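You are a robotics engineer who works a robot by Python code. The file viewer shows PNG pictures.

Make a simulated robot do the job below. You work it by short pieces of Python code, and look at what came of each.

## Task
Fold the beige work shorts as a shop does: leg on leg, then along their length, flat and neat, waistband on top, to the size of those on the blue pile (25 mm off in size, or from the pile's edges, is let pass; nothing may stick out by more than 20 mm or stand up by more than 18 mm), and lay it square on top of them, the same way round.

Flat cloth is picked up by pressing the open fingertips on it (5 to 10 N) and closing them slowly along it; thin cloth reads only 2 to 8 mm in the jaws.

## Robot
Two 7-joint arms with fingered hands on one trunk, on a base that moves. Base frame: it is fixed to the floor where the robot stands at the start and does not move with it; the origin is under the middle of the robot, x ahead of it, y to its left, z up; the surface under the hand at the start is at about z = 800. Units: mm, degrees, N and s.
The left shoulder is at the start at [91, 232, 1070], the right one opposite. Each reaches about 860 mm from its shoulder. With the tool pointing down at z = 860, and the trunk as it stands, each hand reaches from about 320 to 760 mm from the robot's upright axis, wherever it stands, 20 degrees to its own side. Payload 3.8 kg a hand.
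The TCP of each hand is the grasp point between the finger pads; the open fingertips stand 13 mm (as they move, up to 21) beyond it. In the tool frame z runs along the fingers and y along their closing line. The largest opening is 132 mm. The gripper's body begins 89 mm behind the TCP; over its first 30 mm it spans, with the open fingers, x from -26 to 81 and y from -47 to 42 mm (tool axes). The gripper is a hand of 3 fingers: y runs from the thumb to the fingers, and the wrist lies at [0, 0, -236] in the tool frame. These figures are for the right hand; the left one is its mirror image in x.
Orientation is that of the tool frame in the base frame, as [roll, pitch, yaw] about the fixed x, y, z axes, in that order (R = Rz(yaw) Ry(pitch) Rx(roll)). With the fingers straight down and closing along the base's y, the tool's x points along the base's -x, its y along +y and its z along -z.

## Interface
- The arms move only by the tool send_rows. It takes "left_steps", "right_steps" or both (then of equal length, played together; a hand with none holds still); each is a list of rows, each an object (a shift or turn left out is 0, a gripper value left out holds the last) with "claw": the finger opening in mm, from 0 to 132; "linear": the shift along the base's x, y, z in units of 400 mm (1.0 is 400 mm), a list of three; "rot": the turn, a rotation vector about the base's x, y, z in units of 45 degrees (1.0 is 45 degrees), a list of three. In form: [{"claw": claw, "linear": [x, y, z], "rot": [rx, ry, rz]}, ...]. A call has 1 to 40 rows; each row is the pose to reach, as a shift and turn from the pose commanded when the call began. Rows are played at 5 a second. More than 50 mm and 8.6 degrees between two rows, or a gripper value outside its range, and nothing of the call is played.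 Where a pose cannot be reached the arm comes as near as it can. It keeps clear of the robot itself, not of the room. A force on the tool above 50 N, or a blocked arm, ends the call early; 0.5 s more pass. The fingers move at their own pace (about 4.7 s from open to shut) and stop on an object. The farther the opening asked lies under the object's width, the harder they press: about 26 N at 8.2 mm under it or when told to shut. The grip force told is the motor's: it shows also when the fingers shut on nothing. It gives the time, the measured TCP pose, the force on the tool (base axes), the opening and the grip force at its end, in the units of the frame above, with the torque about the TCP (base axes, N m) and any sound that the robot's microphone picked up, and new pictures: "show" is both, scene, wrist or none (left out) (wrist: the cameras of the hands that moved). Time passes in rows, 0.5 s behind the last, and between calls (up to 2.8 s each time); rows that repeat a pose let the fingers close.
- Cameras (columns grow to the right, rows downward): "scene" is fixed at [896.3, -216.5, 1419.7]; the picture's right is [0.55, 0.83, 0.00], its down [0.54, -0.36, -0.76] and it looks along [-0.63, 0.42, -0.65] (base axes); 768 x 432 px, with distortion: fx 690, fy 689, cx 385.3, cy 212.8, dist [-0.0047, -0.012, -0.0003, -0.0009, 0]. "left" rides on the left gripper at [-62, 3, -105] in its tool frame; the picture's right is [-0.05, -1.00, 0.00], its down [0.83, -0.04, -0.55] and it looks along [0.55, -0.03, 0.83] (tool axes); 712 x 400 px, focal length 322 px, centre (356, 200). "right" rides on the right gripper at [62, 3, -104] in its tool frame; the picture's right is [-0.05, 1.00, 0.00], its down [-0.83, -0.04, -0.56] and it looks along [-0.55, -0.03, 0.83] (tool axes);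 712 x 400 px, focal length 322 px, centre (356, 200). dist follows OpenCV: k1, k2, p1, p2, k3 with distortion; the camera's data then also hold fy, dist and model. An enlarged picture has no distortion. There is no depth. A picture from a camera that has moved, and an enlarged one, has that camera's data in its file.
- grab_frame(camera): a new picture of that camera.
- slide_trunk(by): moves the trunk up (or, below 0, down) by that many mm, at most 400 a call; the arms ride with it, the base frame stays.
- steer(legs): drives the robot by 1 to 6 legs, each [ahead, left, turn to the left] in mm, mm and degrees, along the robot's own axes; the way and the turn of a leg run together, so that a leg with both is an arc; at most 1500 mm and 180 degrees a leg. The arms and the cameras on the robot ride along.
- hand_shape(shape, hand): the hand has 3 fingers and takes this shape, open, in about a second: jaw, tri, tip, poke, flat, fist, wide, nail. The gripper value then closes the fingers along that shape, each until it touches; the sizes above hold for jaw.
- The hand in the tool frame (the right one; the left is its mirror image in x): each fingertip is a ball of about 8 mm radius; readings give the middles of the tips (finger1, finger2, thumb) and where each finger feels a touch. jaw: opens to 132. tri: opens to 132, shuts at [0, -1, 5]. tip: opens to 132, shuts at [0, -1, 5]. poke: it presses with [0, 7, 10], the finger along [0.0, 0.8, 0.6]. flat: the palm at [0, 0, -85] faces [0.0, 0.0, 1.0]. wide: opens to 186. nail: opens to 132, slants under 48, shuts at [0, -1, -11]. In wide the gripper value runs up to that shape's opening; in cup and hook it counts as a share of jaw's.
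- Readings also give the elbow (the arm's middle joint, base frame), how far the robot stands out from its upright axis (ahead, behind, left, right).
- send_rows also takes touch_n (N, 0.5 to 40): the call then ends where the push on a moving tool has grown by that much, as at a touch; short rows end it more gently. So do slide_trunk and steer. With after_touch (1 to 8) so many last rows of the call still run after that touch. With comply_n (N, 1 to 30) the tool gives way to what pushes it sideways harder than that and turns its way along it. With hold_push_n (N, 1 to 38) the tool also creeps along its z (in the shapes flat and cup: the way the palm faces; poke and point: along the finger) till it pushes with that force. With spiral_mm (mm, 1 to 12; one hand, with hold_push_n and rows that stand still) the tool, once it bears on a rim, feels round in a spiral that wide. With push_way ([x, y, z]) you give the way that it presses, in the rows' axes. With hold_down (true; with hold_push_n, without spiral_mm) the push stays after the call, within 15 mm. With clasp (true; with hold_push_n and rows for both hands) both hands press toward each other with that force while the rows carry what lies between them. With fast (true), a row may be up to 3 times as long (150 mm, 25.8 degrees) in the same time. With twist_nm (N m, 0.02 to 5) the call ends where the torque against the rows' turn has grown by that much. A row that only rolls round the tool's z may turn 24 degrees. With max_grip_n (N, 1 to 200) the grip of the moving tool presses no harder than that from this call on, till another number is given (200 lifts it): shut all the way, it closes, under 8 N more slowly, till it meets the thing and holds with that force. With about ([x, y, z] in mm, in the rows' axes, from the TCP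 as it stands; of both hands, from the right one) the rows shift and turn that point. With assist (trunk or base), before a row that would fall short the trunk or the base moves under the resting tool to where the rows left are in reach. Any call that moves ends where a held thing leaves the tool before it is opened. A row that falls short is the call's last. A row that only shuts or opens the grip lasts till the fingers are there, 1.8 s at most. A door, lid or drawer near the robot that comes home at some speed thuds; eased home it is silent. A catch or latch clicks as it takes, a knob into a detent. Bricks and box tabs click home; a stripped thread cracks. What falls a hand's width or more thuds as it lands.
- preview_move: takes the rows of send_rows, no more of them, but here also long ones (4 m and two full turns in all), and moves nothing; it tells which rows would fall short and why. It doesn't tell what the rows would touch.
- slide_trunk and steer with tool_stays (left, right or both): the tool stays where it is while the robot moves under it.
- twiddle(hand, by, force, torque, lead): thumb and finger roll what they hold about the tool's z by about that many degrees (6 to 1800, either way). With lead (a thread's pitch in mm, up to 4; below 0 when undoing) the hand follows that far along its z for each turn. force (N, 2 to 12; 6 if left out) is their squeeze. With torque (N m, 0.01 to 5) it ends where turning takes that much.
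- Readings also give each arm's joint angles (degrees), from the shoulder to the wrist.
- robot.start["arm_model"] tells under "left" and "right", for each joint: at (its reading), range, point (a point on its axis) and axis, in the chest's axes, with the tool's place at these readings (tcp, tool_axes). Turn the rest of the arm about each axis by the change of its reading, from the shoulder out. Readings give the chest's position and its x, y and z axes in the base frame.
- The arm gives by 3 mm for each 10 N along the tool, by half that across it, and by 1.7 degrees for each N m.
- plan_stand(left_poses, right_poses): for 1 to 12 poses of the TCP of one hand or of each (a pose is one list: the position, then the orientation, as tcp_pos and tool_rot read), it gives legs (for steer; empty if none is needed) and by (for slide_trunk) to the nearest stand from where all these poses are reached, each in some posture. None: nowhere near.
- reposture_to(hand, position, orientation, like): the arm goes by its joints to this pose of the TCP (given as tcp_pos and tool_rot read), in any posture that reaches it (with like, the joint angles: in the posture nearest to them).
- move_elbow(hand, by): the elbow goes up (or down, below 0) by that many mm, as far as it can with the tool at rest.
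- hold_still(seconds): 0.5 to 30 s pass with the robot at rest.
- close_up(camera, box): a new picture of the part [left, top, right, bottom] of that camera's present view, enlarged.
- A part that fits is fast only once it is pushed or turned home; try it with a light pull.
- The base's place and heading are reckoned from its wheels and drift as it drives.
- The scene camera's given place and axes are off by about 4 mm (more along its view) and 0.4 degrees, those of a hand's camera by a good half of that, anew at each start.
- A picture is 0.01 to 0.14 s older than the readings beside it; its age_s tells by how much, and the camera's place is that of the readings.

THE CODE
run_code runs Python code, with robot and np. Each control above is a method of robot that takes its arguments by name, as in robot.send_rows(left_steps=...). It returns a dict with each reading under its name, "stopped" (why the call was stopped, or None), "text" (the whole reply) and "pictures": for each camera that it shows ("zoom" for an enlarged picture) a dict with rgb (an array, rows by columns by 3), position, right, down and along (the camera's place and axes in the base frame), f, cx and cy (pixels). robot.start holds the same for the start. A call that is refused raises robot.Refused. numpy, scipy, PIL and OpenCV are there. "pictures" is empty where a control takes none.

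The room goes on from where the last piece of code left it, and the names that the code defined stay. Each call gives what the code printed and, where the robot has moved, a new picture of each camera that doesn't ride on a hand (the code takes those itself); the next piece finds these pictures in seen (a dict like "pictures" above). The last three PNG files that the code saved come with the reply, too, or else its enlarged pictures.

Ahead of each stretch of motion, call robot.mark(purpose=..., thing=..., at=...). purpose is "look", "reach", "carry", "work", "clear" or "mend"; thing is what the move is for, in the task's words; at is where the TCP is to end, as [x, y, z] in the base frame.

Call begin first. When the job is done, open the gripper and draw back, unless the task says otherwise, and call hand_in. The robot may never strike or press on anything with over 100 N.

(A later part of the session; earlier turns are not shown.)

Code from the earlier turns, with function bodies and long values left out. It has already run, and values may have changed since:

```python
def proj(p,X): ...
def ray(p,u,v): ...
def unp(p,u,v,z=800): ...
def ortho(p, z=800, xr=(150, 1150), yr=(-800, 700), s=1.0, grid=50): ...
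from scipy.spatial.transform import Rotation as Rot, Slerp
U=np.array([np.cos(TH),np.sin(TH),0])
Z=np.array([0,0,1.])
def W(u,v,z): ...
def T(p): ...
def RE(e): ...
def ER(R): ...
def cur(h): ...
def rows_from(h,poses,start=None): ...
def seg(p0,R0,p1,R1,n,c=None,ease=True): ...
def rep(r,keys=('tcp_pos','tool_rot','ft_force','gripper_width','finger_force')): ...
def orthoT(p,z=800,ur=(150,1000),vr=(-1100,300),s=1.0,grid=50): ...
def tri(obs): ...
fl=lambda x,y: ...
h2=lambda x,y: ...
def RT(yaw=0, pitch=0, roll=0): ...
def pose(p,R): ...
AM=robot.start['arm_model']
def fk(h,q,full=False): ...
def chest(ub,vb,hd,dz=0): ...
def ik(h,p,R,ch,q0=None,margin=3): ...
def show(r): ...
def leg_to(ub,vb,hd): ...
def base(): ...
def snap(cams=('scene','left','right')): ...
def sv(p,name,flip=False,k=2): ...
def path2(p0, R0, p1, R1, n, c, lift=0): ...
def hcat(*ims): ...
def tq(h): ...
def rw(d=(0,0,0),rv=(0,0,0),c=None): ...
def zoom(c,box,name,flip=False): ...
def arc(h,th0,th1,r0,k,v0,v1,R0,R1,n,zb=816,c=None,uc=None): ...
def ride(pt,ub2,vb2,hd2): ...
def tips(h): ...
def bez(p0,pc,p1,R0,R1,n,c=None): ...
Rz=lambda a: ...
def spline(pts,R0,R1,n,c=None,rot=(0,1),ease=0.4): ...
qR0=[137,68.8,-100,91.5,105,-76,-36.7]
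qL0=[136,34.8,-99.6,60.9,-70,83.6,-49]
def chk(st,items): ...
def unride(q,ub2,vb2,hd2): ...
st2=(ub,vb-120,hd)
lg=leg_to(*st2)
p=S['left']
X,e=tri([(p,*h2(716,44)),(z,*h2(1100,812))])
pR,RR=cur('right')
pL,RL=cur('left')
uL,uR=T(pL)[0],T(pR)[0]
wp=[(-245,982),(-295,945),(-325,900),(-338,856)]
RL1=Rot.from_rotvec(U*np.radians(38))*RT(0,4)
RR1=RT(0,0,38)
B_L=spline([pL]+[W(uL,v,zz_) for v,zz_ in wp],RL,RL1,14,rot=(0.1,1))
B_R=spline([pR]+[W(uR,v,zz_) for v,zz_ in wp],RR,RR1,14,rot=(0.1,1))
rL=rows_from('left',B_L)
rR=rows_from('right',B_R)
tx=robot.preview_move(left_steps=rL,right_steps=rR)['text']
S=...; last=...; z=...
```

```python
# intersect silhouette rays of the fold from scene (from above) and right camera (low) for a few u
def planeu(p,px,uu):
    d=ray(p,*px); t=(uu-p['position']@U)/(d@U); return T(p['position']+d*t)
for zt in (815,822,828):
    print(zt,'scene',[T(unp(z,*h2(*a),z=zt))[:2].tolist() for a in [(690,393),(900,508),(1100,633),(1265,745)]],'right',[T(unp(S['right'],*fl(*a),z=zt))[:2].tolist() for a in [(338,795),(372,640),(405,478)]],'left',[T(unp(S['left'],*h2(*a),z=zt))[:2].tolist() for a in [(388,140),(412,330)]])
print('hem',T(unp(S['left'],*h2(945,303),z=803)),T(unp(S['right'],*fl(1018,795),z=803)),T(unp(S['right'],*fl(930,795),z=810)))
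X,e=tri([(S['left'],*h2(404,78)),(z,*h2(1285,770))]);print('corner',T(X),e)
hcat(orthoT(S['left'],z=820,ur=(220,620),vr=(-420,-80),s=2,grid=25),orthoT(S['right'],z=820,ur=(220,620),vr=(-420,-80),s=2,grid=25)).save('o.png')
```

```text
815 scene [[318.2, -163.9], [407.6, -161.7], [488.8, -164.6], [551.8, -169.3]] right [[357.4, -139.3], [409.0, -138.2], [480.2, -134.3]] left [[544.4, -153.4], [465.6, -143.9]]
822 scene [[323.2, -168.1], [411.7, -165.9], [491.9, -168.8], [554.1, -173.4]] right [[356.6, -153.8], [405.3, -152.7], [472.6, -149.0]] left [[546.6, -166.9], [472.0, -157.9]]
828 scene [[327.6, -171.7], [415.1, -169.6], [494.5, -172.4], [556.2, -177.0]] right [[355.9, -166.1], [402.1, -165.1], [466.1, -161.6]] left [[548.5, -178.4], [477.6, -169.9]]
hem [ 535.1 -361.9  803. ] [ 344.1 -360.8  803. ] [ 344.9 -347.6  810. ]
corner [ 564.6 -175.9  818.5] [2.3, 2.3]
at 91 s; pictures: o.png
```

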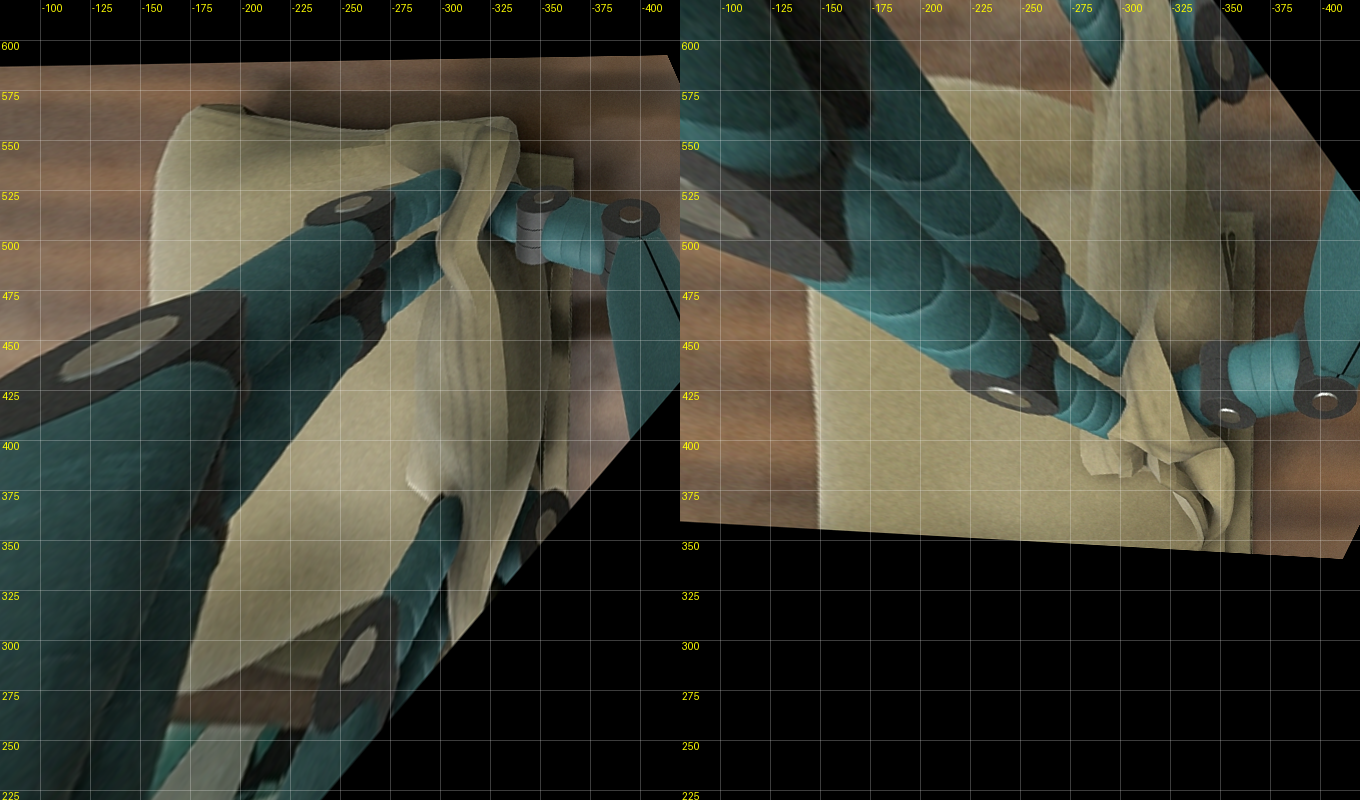

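```python
pR,RR=cur('right');pL,RL=cur('left')
def relrows(h,p0,R0,R1,d,n_hold=4,n=8,c=90):
    ps=[(p0+W(0,-2.0*(i+1),0),R0,c) for i in range(n_hold)]
    ps+=spline([ps[-1][0],ps[-1][0]+W(0,-6,22),p0+W(*d)],R0,R1,n,c=c,rot=(0.15,1))
    return rows_from(h,ps)
rL=relrows('left',pL,RL,RT(0,0,0),(0,0,55)); rR=relrows('right',pR,RR,RT(0,0,0),(0,0,55))
tx=robot.preview_move(left_steps=rL,right_steps=rR)['text']; print(tx.split('\n')[0])
if tx.startswith('every'):
    robot.mark(purpose='clear',thing='waistband of the beige work shorts',at=list(map(float,pR+Z*55)))
    last=robot.send_rows(left_steps=rL,right_steps=rR); rep(last)
    S=snap(); sv(S['right'],'r.png',True); sv(S['left'],'l.png')
    hcat(orthoT(S['left'],z=822,ur=(220,620),vr=(-480,-130),s=2,grid=25),orthoT(S['right'],z=822,ur=(220,620),vr=(-480,-130),s=2,grid=25)).save('o.png')
```

```text
every row is in reach
t 93.8 stopped None
left uvz [ 530.6 -337.6  910.5] tcp_pos=[617.0, -121.8, 910.5] tool_rot=[-180.0, -0.3, -158.7] ft_force=[-0.3, 0.3, -0.1] gripper_width=89.5 finger_force=0.0
right uvz [ 404.  -338.   911.1] tcp_pos=[499.2, -168.1, 911.1] tool_rot=[179.9, 0.2, -158.7] ft_force=[0.1, -0.2, -0.3] gripper_width=87.8 finger_force=0.1
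at 95 s; pictures: scene, r.png, l.png, o.png
```

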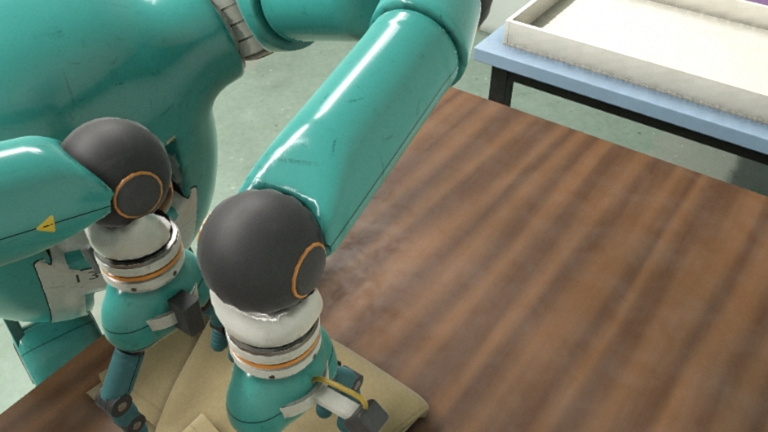

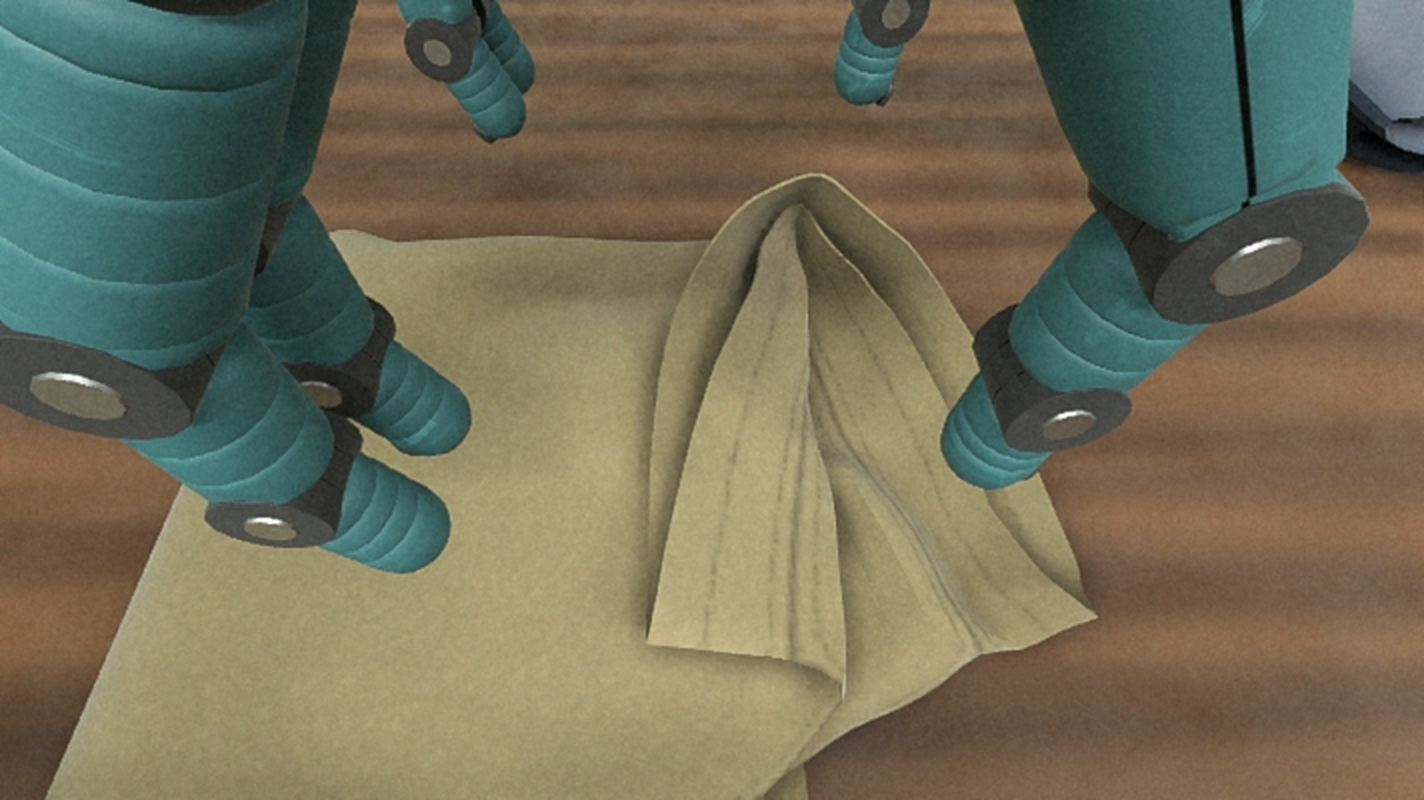

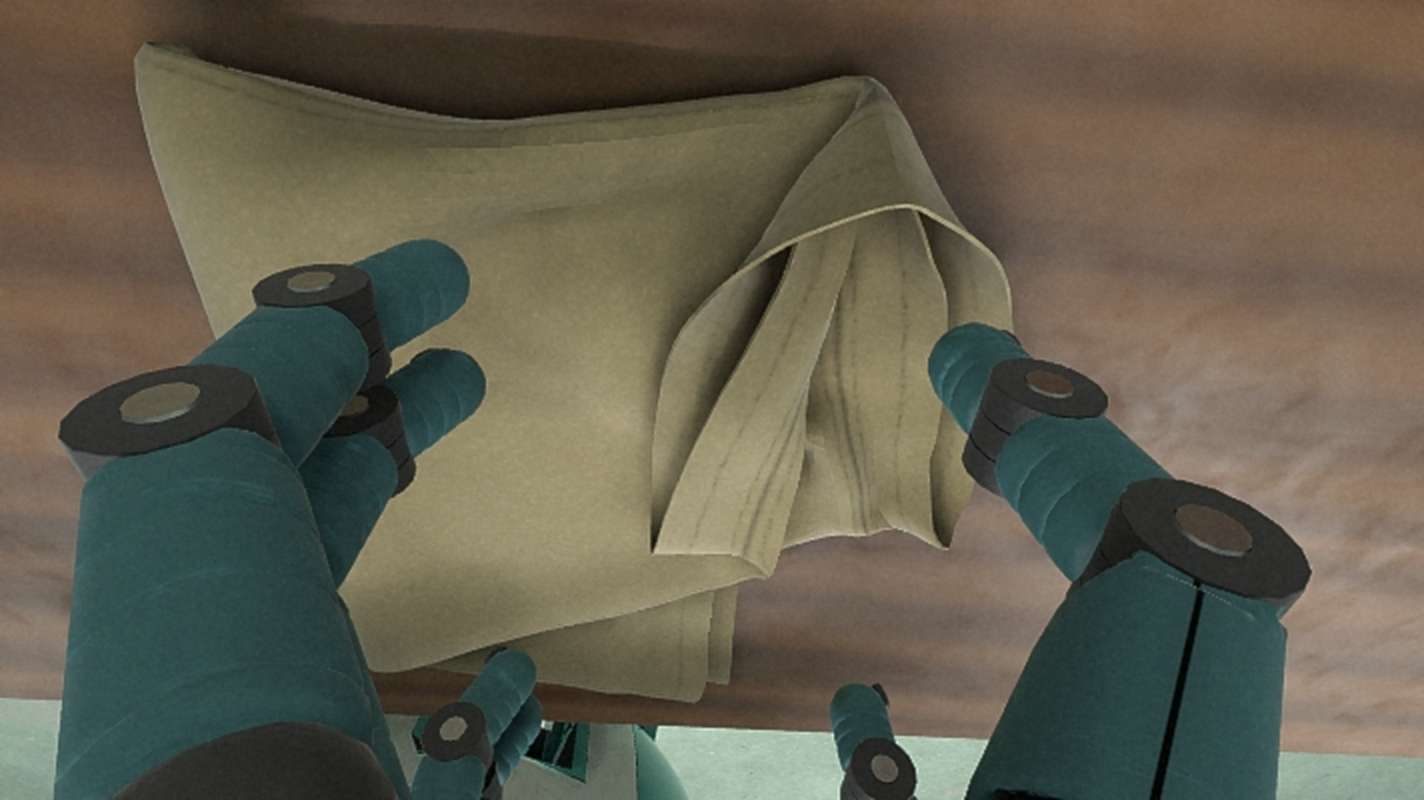

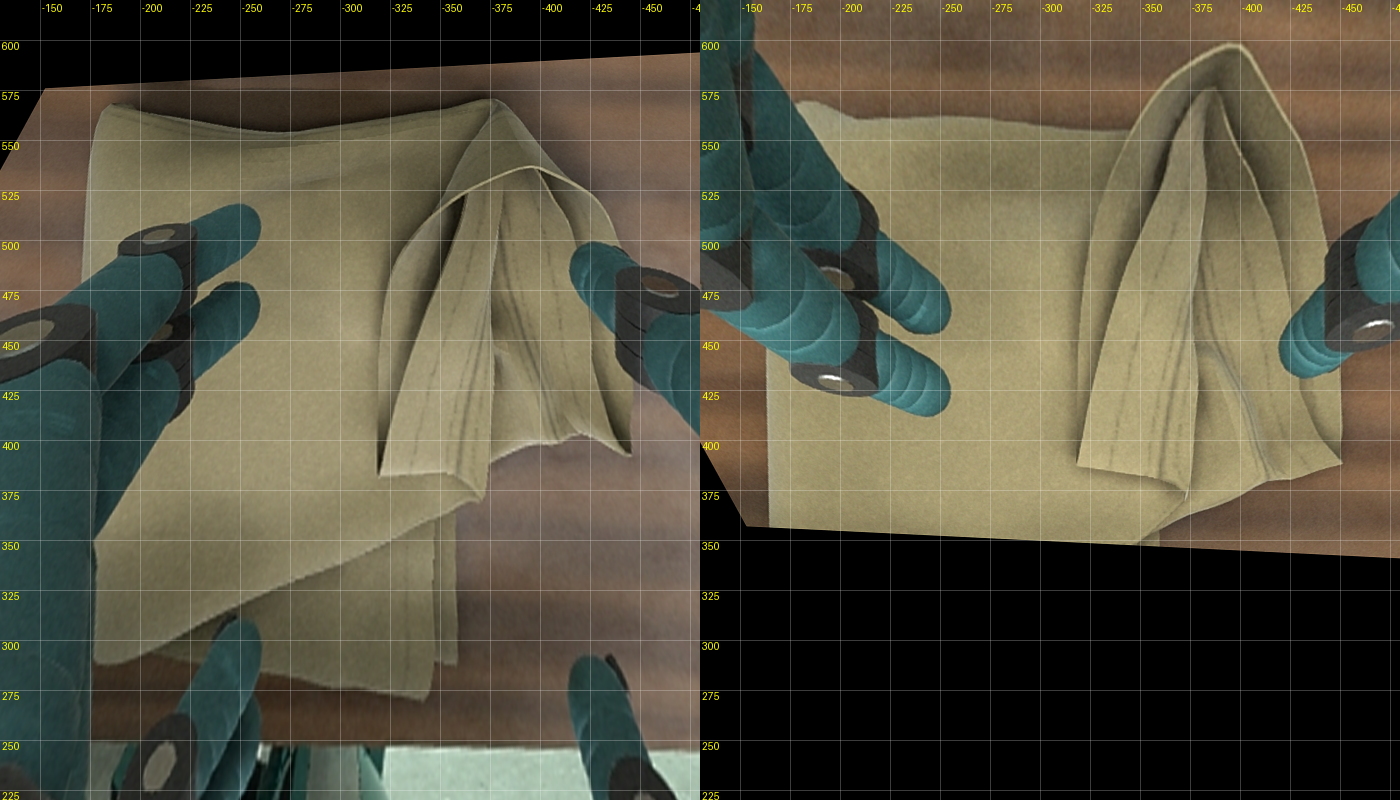

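```python
for n,a,b in [('collar top',(818,174),(908,205)),('upper corner',(648,644),(653,553)),('bend near',(843,700),(768,577)),('lower corner',(1097,616),(949,547)),('collar left',(668,330),(685,322))]:
    X,e=tri([(S['right'],*fl(*a)),(S['left'],*h2(*b))]); print(n,T(X),e)
pR,RR=cur('right');pL,RL=cur('left')
RsL=RT(0,0,-10); RsR=RT(0,0,-10)
ft=np.array([0,52.5,5])
sL=W(523,-298,819+8)-RsL.apply(ft); sR=W(405,-296,817+8)-RsR.apply(ft)
print(T(sL),T(sR),T(sR+RsR.apply([0,-52.5,3.7])))
def sweep(p0,R0,s,Rs,L,n0,n1):
    ps=path2(p0,R0,s,Rs,n0,None)
    ps+=[(s+W(0,-L*i/n1,0),Rs,None) for i in range(1,n1+1)]
    return ps
B_L=sweep(pL,RL,sL,RsL,175,6,14); B_R=sweep(pR,RR,sR,RsR,175,6,14)
for a in B_R[:7]: print(T(a[0]+a[1].apply(ft)),T(a[0]+a[1].apply([0,-52.5,3.7])))
print(robot.preview_move(left_steps=rows_from('left',B_L),right_steps=rows_from('right',B_R))['text'])
```

```text
collar top [ 547.8 -384.7  859.3] [1.0, 1.0]
upper corner [ 386.3 -319.3  825.5] [0.5, 0.5]
bend near [ 369.7 -371.5  821.7] [0.9, 0.9]
lower corner [ 389.1 -450.1  818.9] [2.4, 2.4]
collar left [ 498.1 -328.1  829.8] [2.0, 2.0]
[ 523.  -348.8  841. ] [ 405.  -346.8  839. ] [ 405.  -399.2  844.5]
[ 404.2 -286.7  897. ] [ 404.2 -391.7  900.5]
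[ 404.4 -288.8  882.3] [ 404.4 -393.5  889.6]
[ 404.6 -291.3  864.9] [ 404.6 -395.6  876.6]
[ 404.8 -293.7  847.7] [ 404.8 -397.5  863.4]
[ 405.  -295.6  833.4] [ 405.  -398.9  852.2]
[ 405. -296.  825.] [ 405.  -399.2  844.5]
[ 405.  -308.5  825. ] [ 405.  -411.7  844.5]
every row is in reach
left fingertips at the last pose, as now bent (base frame): [[670.0, -246.0, 826.0], [648.0, -255.0, 827.0], [697.0, -348.0, 847.0]]
right fingertips at the last pose, as now bent (base frame): [[537.0, -295.0, 825.0], [560.0, -287.0, 825.0], [587.0, -389.0, 844.0]]
at 95 s; pictures: scene
```

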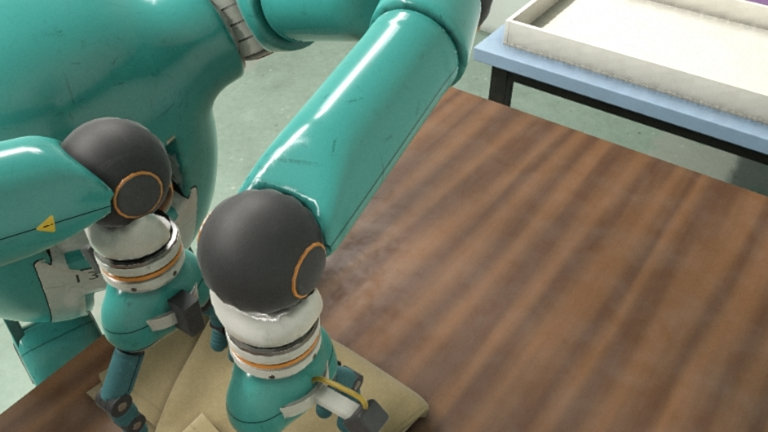

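```python
sL=sL+Z*1.5; sR=sR+Z*1.5
B_L=sweep(pL,RL,sL,RsL,85,6,7); B_R=sweep(pR,RR,sR,RsR,85,6,7)
robot.mark(purpose='mend',thing='smooth out the waistband of the beige work shorts',at=list(map(float,sR+W(0,-175,0))))
last=robot.send_rows(left_steps=rows_from('left',B_L),right_steps=rows_from('right',B_R)); rep(last)
S=snap(); sv(S['right'],'r.png',True); sv(S['left'],'l.png')
```

```text
t 97.8 stopped None
left uvz [ 521.8 -433.4  843.1] tcp_pos=[643.6, -214.2, 843.1] tool_rot=[-170.2, 0.0, -158.8] ft_force=[-0.1, 0.3, 0.0] gripper_width=89.8 finger_force=0.0
right uvz [ 404.6 -432.   840.2] tcp_pos=[533.9, -255.5, 840.2] tool_rot=[-170.1, 0.1, -158.7] ft_force=[0.0, 0.1, -0.1] gripper_width=87.8 finger_force=0.0
at 98 s; pictures: scene, r.png, l.png
```

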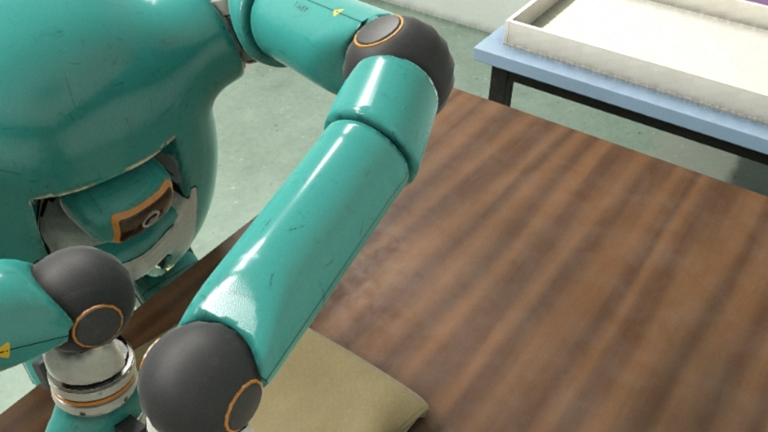

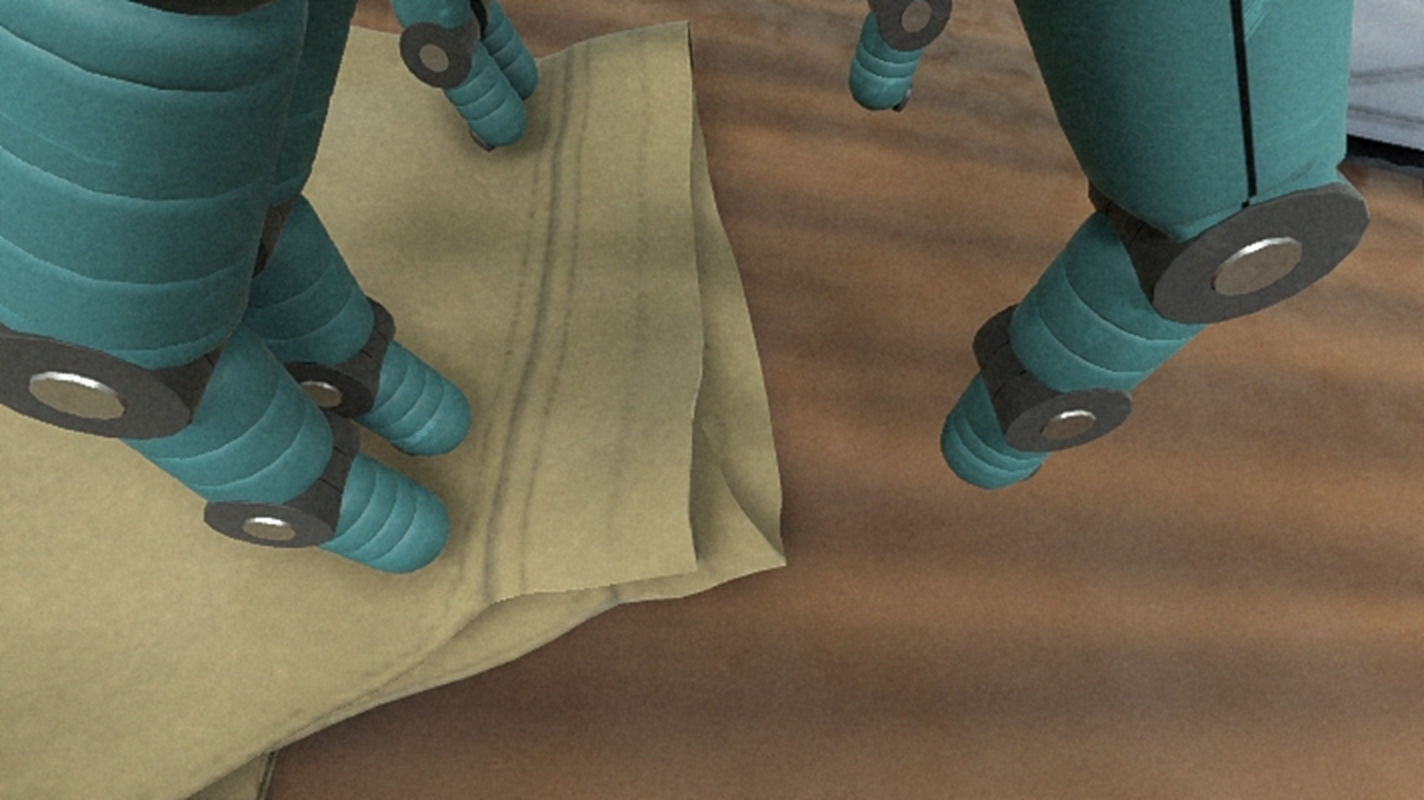

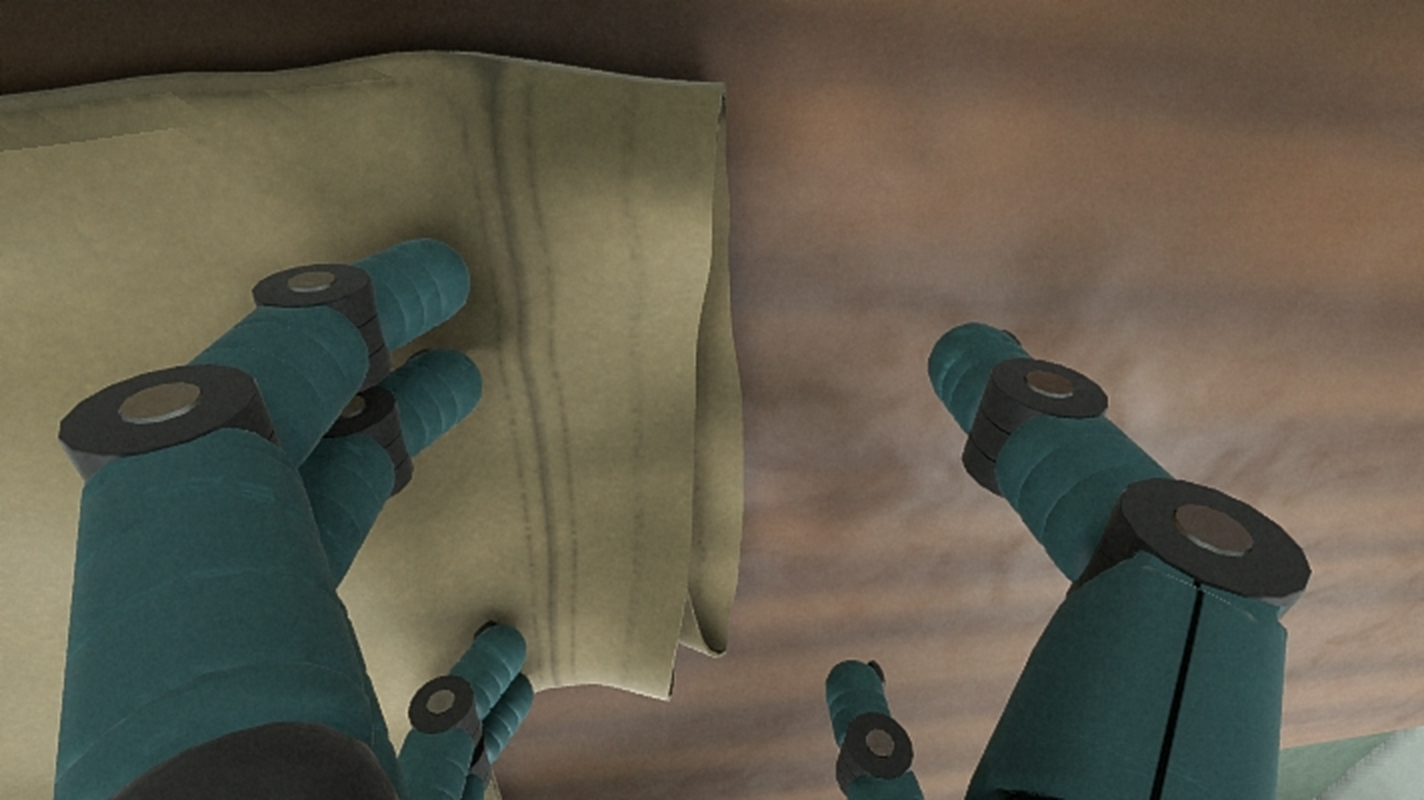

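```python
for n,a,b in [('far corner',(689,21),(725,84)),('upper corner',(697,568),(668,699)),('lower corner',(786,565),(720,656)),('seam near',(492,602),(553,688))]:
    X,e=tri([(S['right'],*fl(*a)),(S['left'],*h2(*b))]); print(n,T(X),e)
hcat(orthoT(S['left'],z=820,ur=(220,620),vr=(-500,-200),s=2,grid=25),orthoT(S['right'],z=820,ur=(220,620),vr=(-500,-200),s=2,grid=25)).save('o.png')
```

```text
far corner [ 570.  -434.4  835.6] [0.6, 0.6]
upper corner [ 384.1 -430.4  824.8] [0.6, 0.6]
lower corner [ 388.4 -450.4  814.6] [1.5, 1.5]
seam near [ 381.  -392.4  813.5] [0.3, 0.3]
at 98 s; pictures: o.png
```

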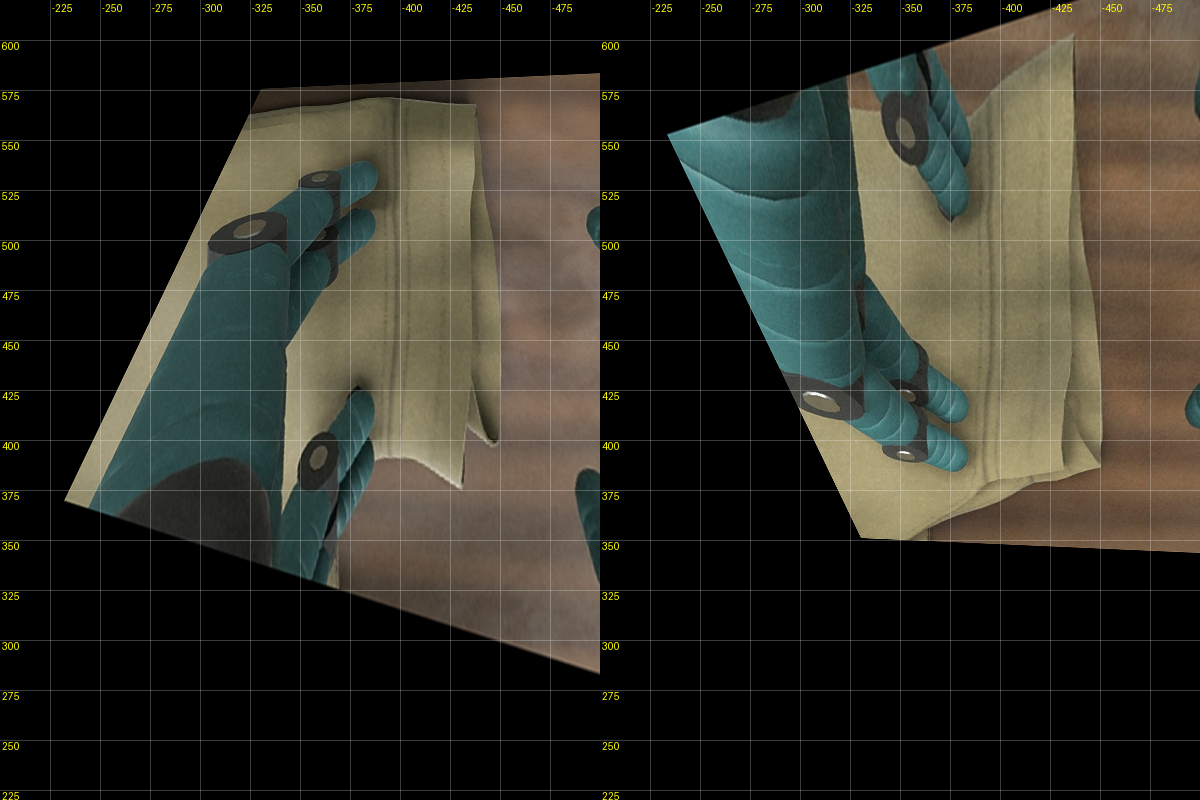

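```python
pR,RR=cur('right');pL,RL=cur('left')
gL=W(541,-419,806.5+8)-RsL.apply(ft); gR=W(408,-418,806.5+8)-RsR.apply(ft)
B_L=spline([pL,(pL+gL)/2+W(2,-4,10),gL+Z*8,gL],RL,RsL,6); B_R=spline([pR,(pR+gR)/2+W(0,-4,9),gR+Z*8,gR],RR,RsR,6)
rL=rows_from('left',B_L);rR=rows_from('right',B_R)
tx=robot.preview_move(left_steps=rL,right_steps=rR)['text']; print(tx.split('\n')[0])
if tx.startswith('every'):
    robot.mark(purpose='work',thing='press the waistband of the beige work shorts flat',at=list(map(float,gR)))
    last=robot.send_rows(left_steps=rL,right_steps=rR); rep(last)
    last=robot.send_rows(left_steps=[rw()]*4,right_steps=[rw()]*4,hold_push_n=7); rep(last)
    S=snap(); sv(S['right'],'r.png',True); sv(S['left'],'l.png')
```

```text
every row is in reach
t 99.8 stopped None
left uvz [ 541.8 -469.9  830.2] tcp_pos=[675.5, -241.0, 830.2] tool_rot=[-169.9, 0.1, -158.3] ft_force=[-0.2, 0.4, 3.4] gripper_width=89.5 finger_force=0.1
right uvz [ 408.6 -468.1  831.5] tcp_pos=[550.7, -287.7, 831.5] tool_rot=[-169.8, 0.1, -158.7] ft_force=[0.5, 0.8, 4.5] gripper_width=87.6 finger_force=0.1
t 100.7 stopped None
left uvz [ 542.  -470.1  829.5] tcp_pos=[675.7, -241.1, 829.5] tool_rot=[-170.3, 0.2, -158.3] ft_force=[-0.8, 0.7, 5.7] gripper_width=89.8 finger_force=0.1
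right uvz [ 408.8 -468.2  830.5] tcp_pos=[550.9, -287.7, 830.5] tool_rot=[-170.1, 0.1, -158.7] ft_force=[0.0, 0.7, 6.6] gripper_width=90.0 finger_force=0.0
at 101 s; pictures: scene, r.png, l.png
```

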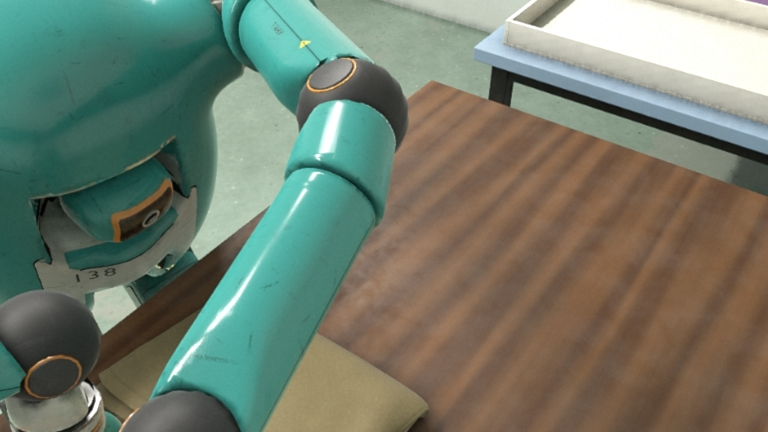

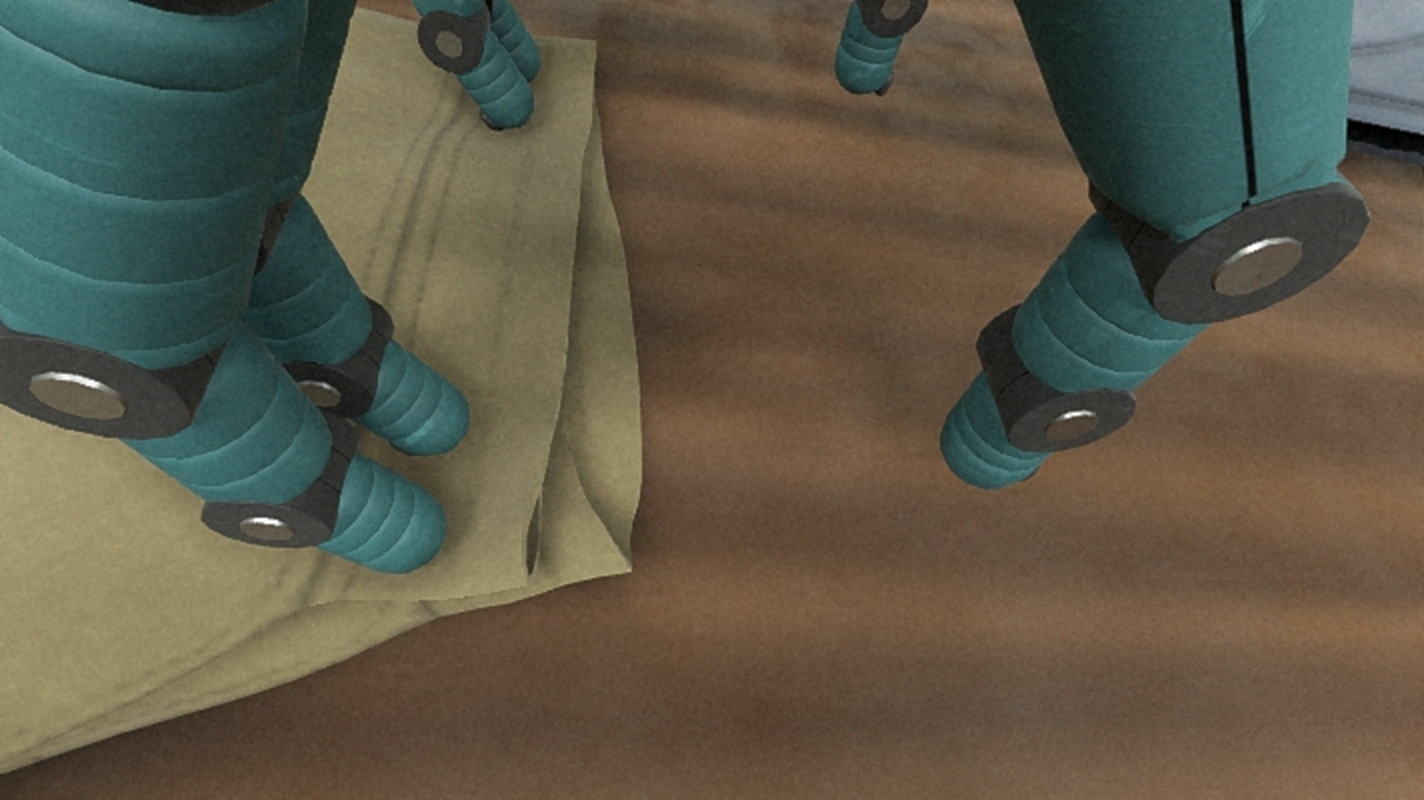

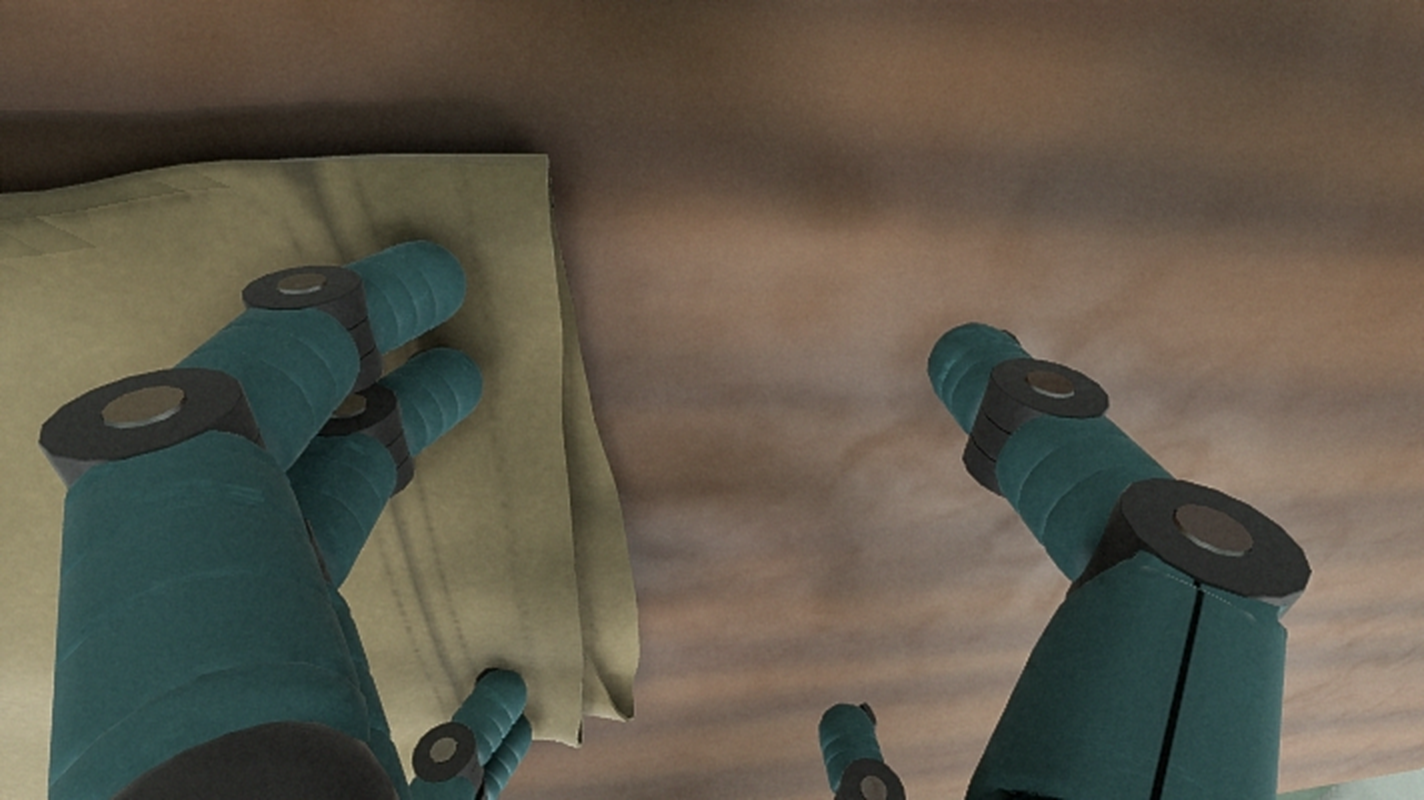

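```python
P=snap()
print(P.keys())
sv(P['scene'],'s.png',False)
sv(P['left'],'l.png',False)
sv(P['right'],'r.png',True)
rep(last)
print(base())
import inspect
```

```text
dict_keys(['scene', 'left', 'right'])
t 100.7 stopped None
left uvz [ 542.  -470.1  829.5] tcp_pos=[675.7, -241.1, 829.5] tool_rot=[-170.3, 0.2, -158.3] ft_force=[-0.8, 0.7, 5.7] gripper_width=89.8 finger_force=0.1
right uvz [ 408.8 -468.2  830.5] tcp_pos=[550.9, -287.7, 830.5] tool_rot=[-170.1, 0.1, -158.7] ft_force=[0.0, 0.7, 6.6] gripper_width=90.0 finger_force=0.0
(array([  36.9, -192.8]), np.float64(-12.8))
at 101 s; pictures: s.png, l.png, r.png
```

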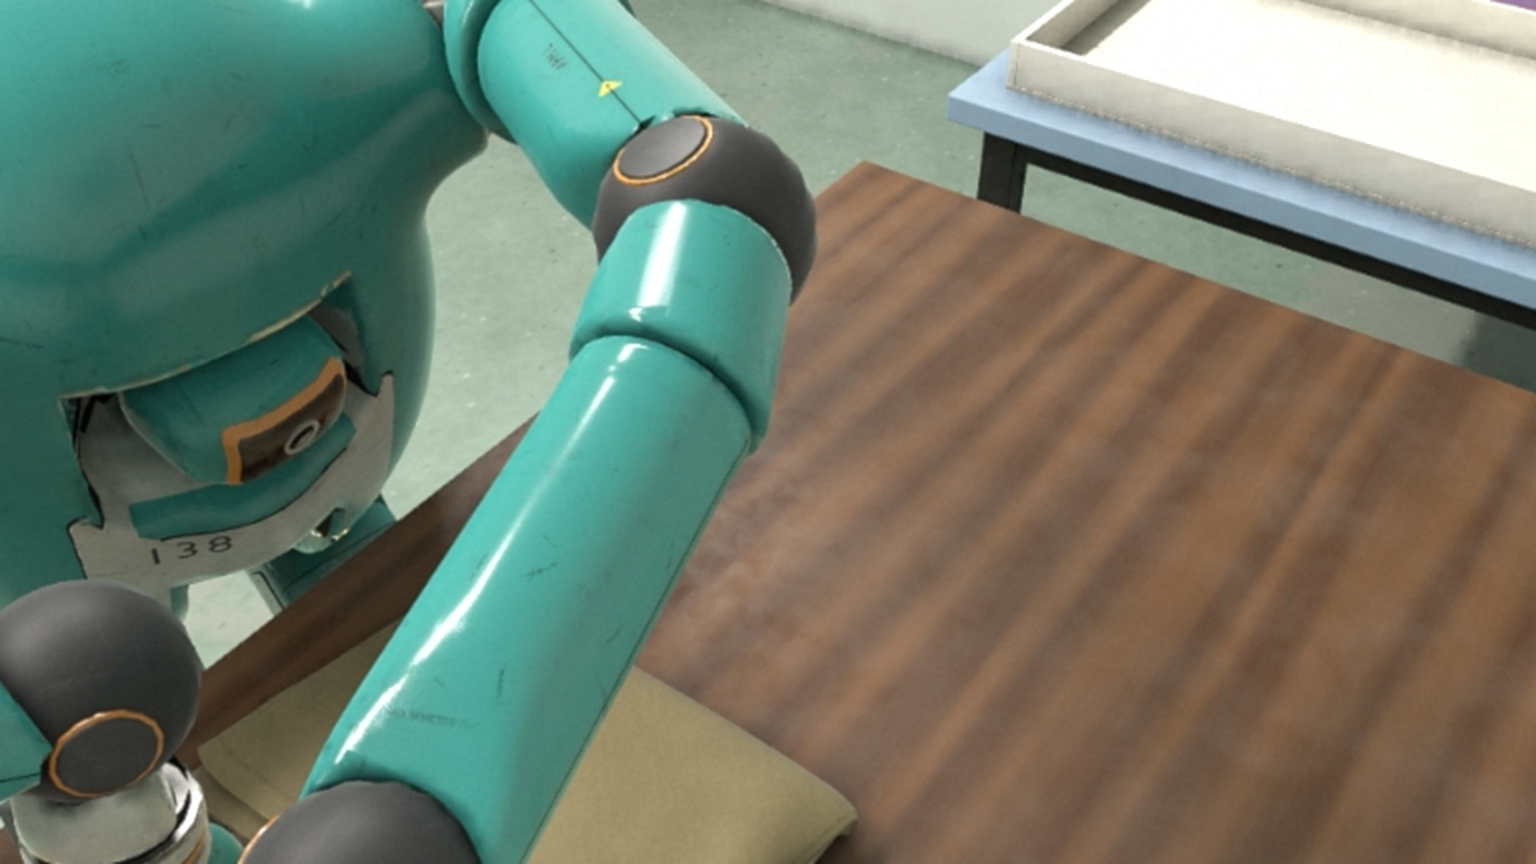

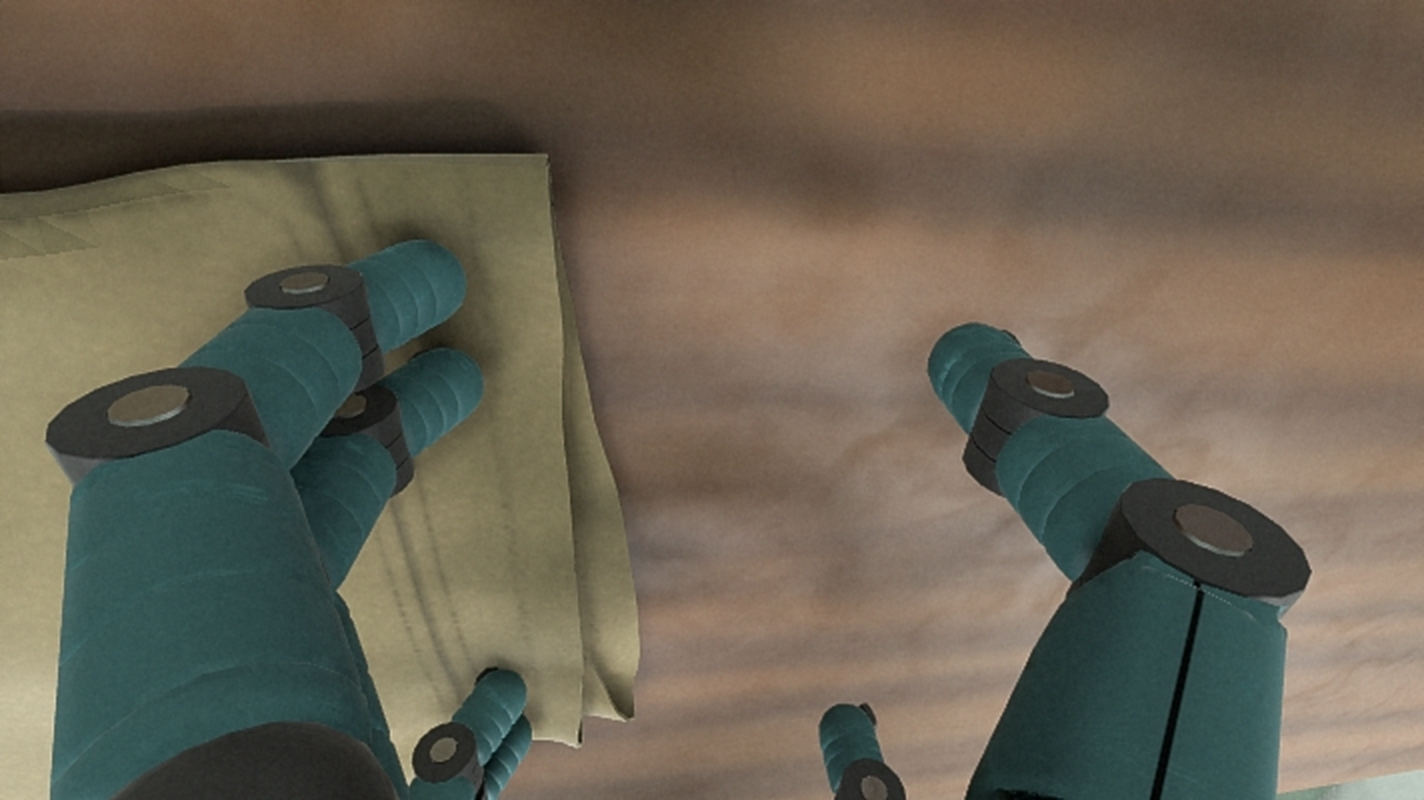

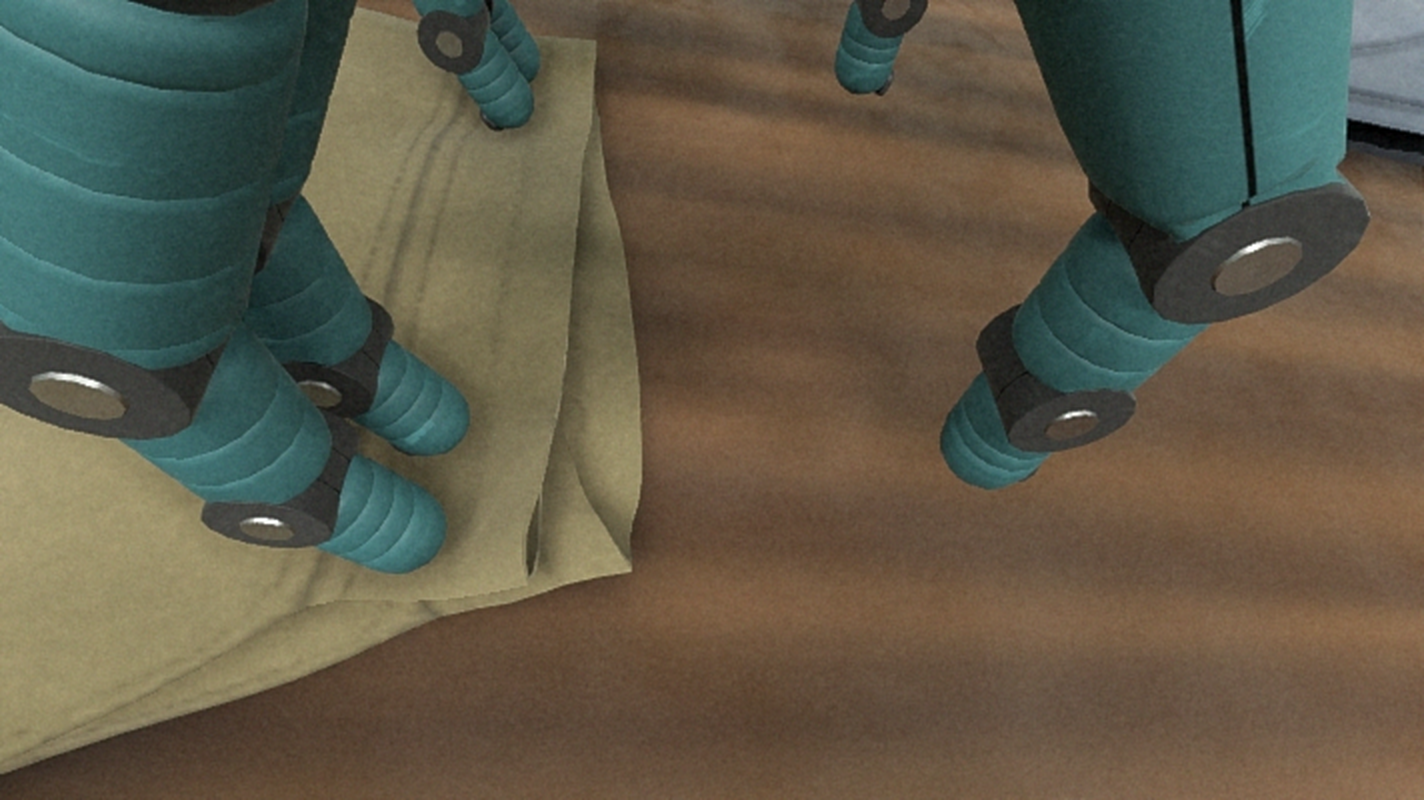

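```python
print(last['text'])
print(AM['left']['range'],AM['right']['range'])
print(qL0,qR0)
def HR(roll,pitch,yaw=0): return Rz(yaw)*RT(0,pitch,roll)
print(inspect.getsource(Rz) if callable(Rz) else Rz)
for roll,pitch in [(-35,0),(-35,15),(-35,25)]:
    R=RT(0,pitch,roll)
    L=[pose(W(843,-940,1100),R),pose(W(843,-820,1000),R),pose(W(843,-695,850),R)]
    Rr=[pose(W(643,-940,1100),R),pose(W(643,-820,1000),R),pose(W(643,-695,850),R)]
    try:
        r=robot.plan_stand(left_poses=L,right_poses=Rr); print(roll,pitch,r['text'])
    except Exception as e: print(e)
```

```text
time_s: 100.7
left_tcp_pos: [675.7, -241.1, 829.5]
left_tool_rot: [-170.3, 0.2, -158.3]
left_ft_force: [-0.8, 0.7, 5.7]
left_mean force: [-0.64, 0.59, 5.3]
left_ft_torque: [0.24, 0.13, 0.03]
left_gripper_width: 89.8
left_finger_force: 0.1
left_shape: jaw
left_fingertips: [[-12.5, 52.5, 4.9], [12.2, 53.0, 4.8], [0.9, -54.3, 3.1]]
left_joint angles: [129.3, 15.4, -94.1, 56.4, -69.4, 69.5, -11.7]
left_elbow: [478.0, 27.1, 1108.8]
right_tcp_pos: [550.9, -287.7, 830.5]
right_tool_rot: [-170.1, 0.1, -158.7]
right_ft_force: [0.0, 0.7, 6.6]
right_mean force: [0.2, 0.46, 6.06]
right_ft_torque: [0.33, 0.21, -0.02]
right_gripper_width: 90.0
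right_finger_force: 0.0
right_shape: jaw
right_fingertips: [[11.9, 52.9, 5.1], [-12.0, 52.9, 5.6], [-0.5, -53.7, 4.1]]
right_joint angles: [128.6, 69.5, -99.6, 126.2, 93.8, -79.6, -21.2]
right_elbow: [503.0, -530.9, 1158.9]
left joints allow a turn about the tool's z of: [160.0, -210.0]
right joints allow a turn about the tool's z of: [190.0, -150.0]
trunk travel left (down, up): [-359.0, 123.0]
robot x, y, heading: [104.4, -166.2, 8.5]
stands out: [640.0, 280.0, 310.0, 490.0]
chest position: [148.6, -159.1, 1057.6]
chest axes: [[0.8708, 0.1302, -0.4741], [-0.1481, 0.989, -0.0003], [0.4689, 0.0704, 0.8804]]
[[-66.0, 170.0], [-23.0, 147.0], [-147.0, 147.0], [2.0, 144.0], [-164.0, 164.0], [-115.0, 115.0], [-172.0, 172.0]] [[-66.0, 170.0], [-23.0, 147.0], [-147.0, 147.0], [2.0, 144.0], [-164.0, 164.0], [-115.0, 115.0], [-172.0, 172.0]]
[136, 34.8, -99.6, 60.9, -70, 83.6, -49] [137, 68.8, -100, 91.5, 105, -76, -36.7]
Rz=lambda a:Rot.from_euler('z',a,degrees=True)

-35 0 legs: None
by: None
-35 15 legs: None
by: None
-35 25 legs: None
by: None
at 101 s; pictures: scene
```

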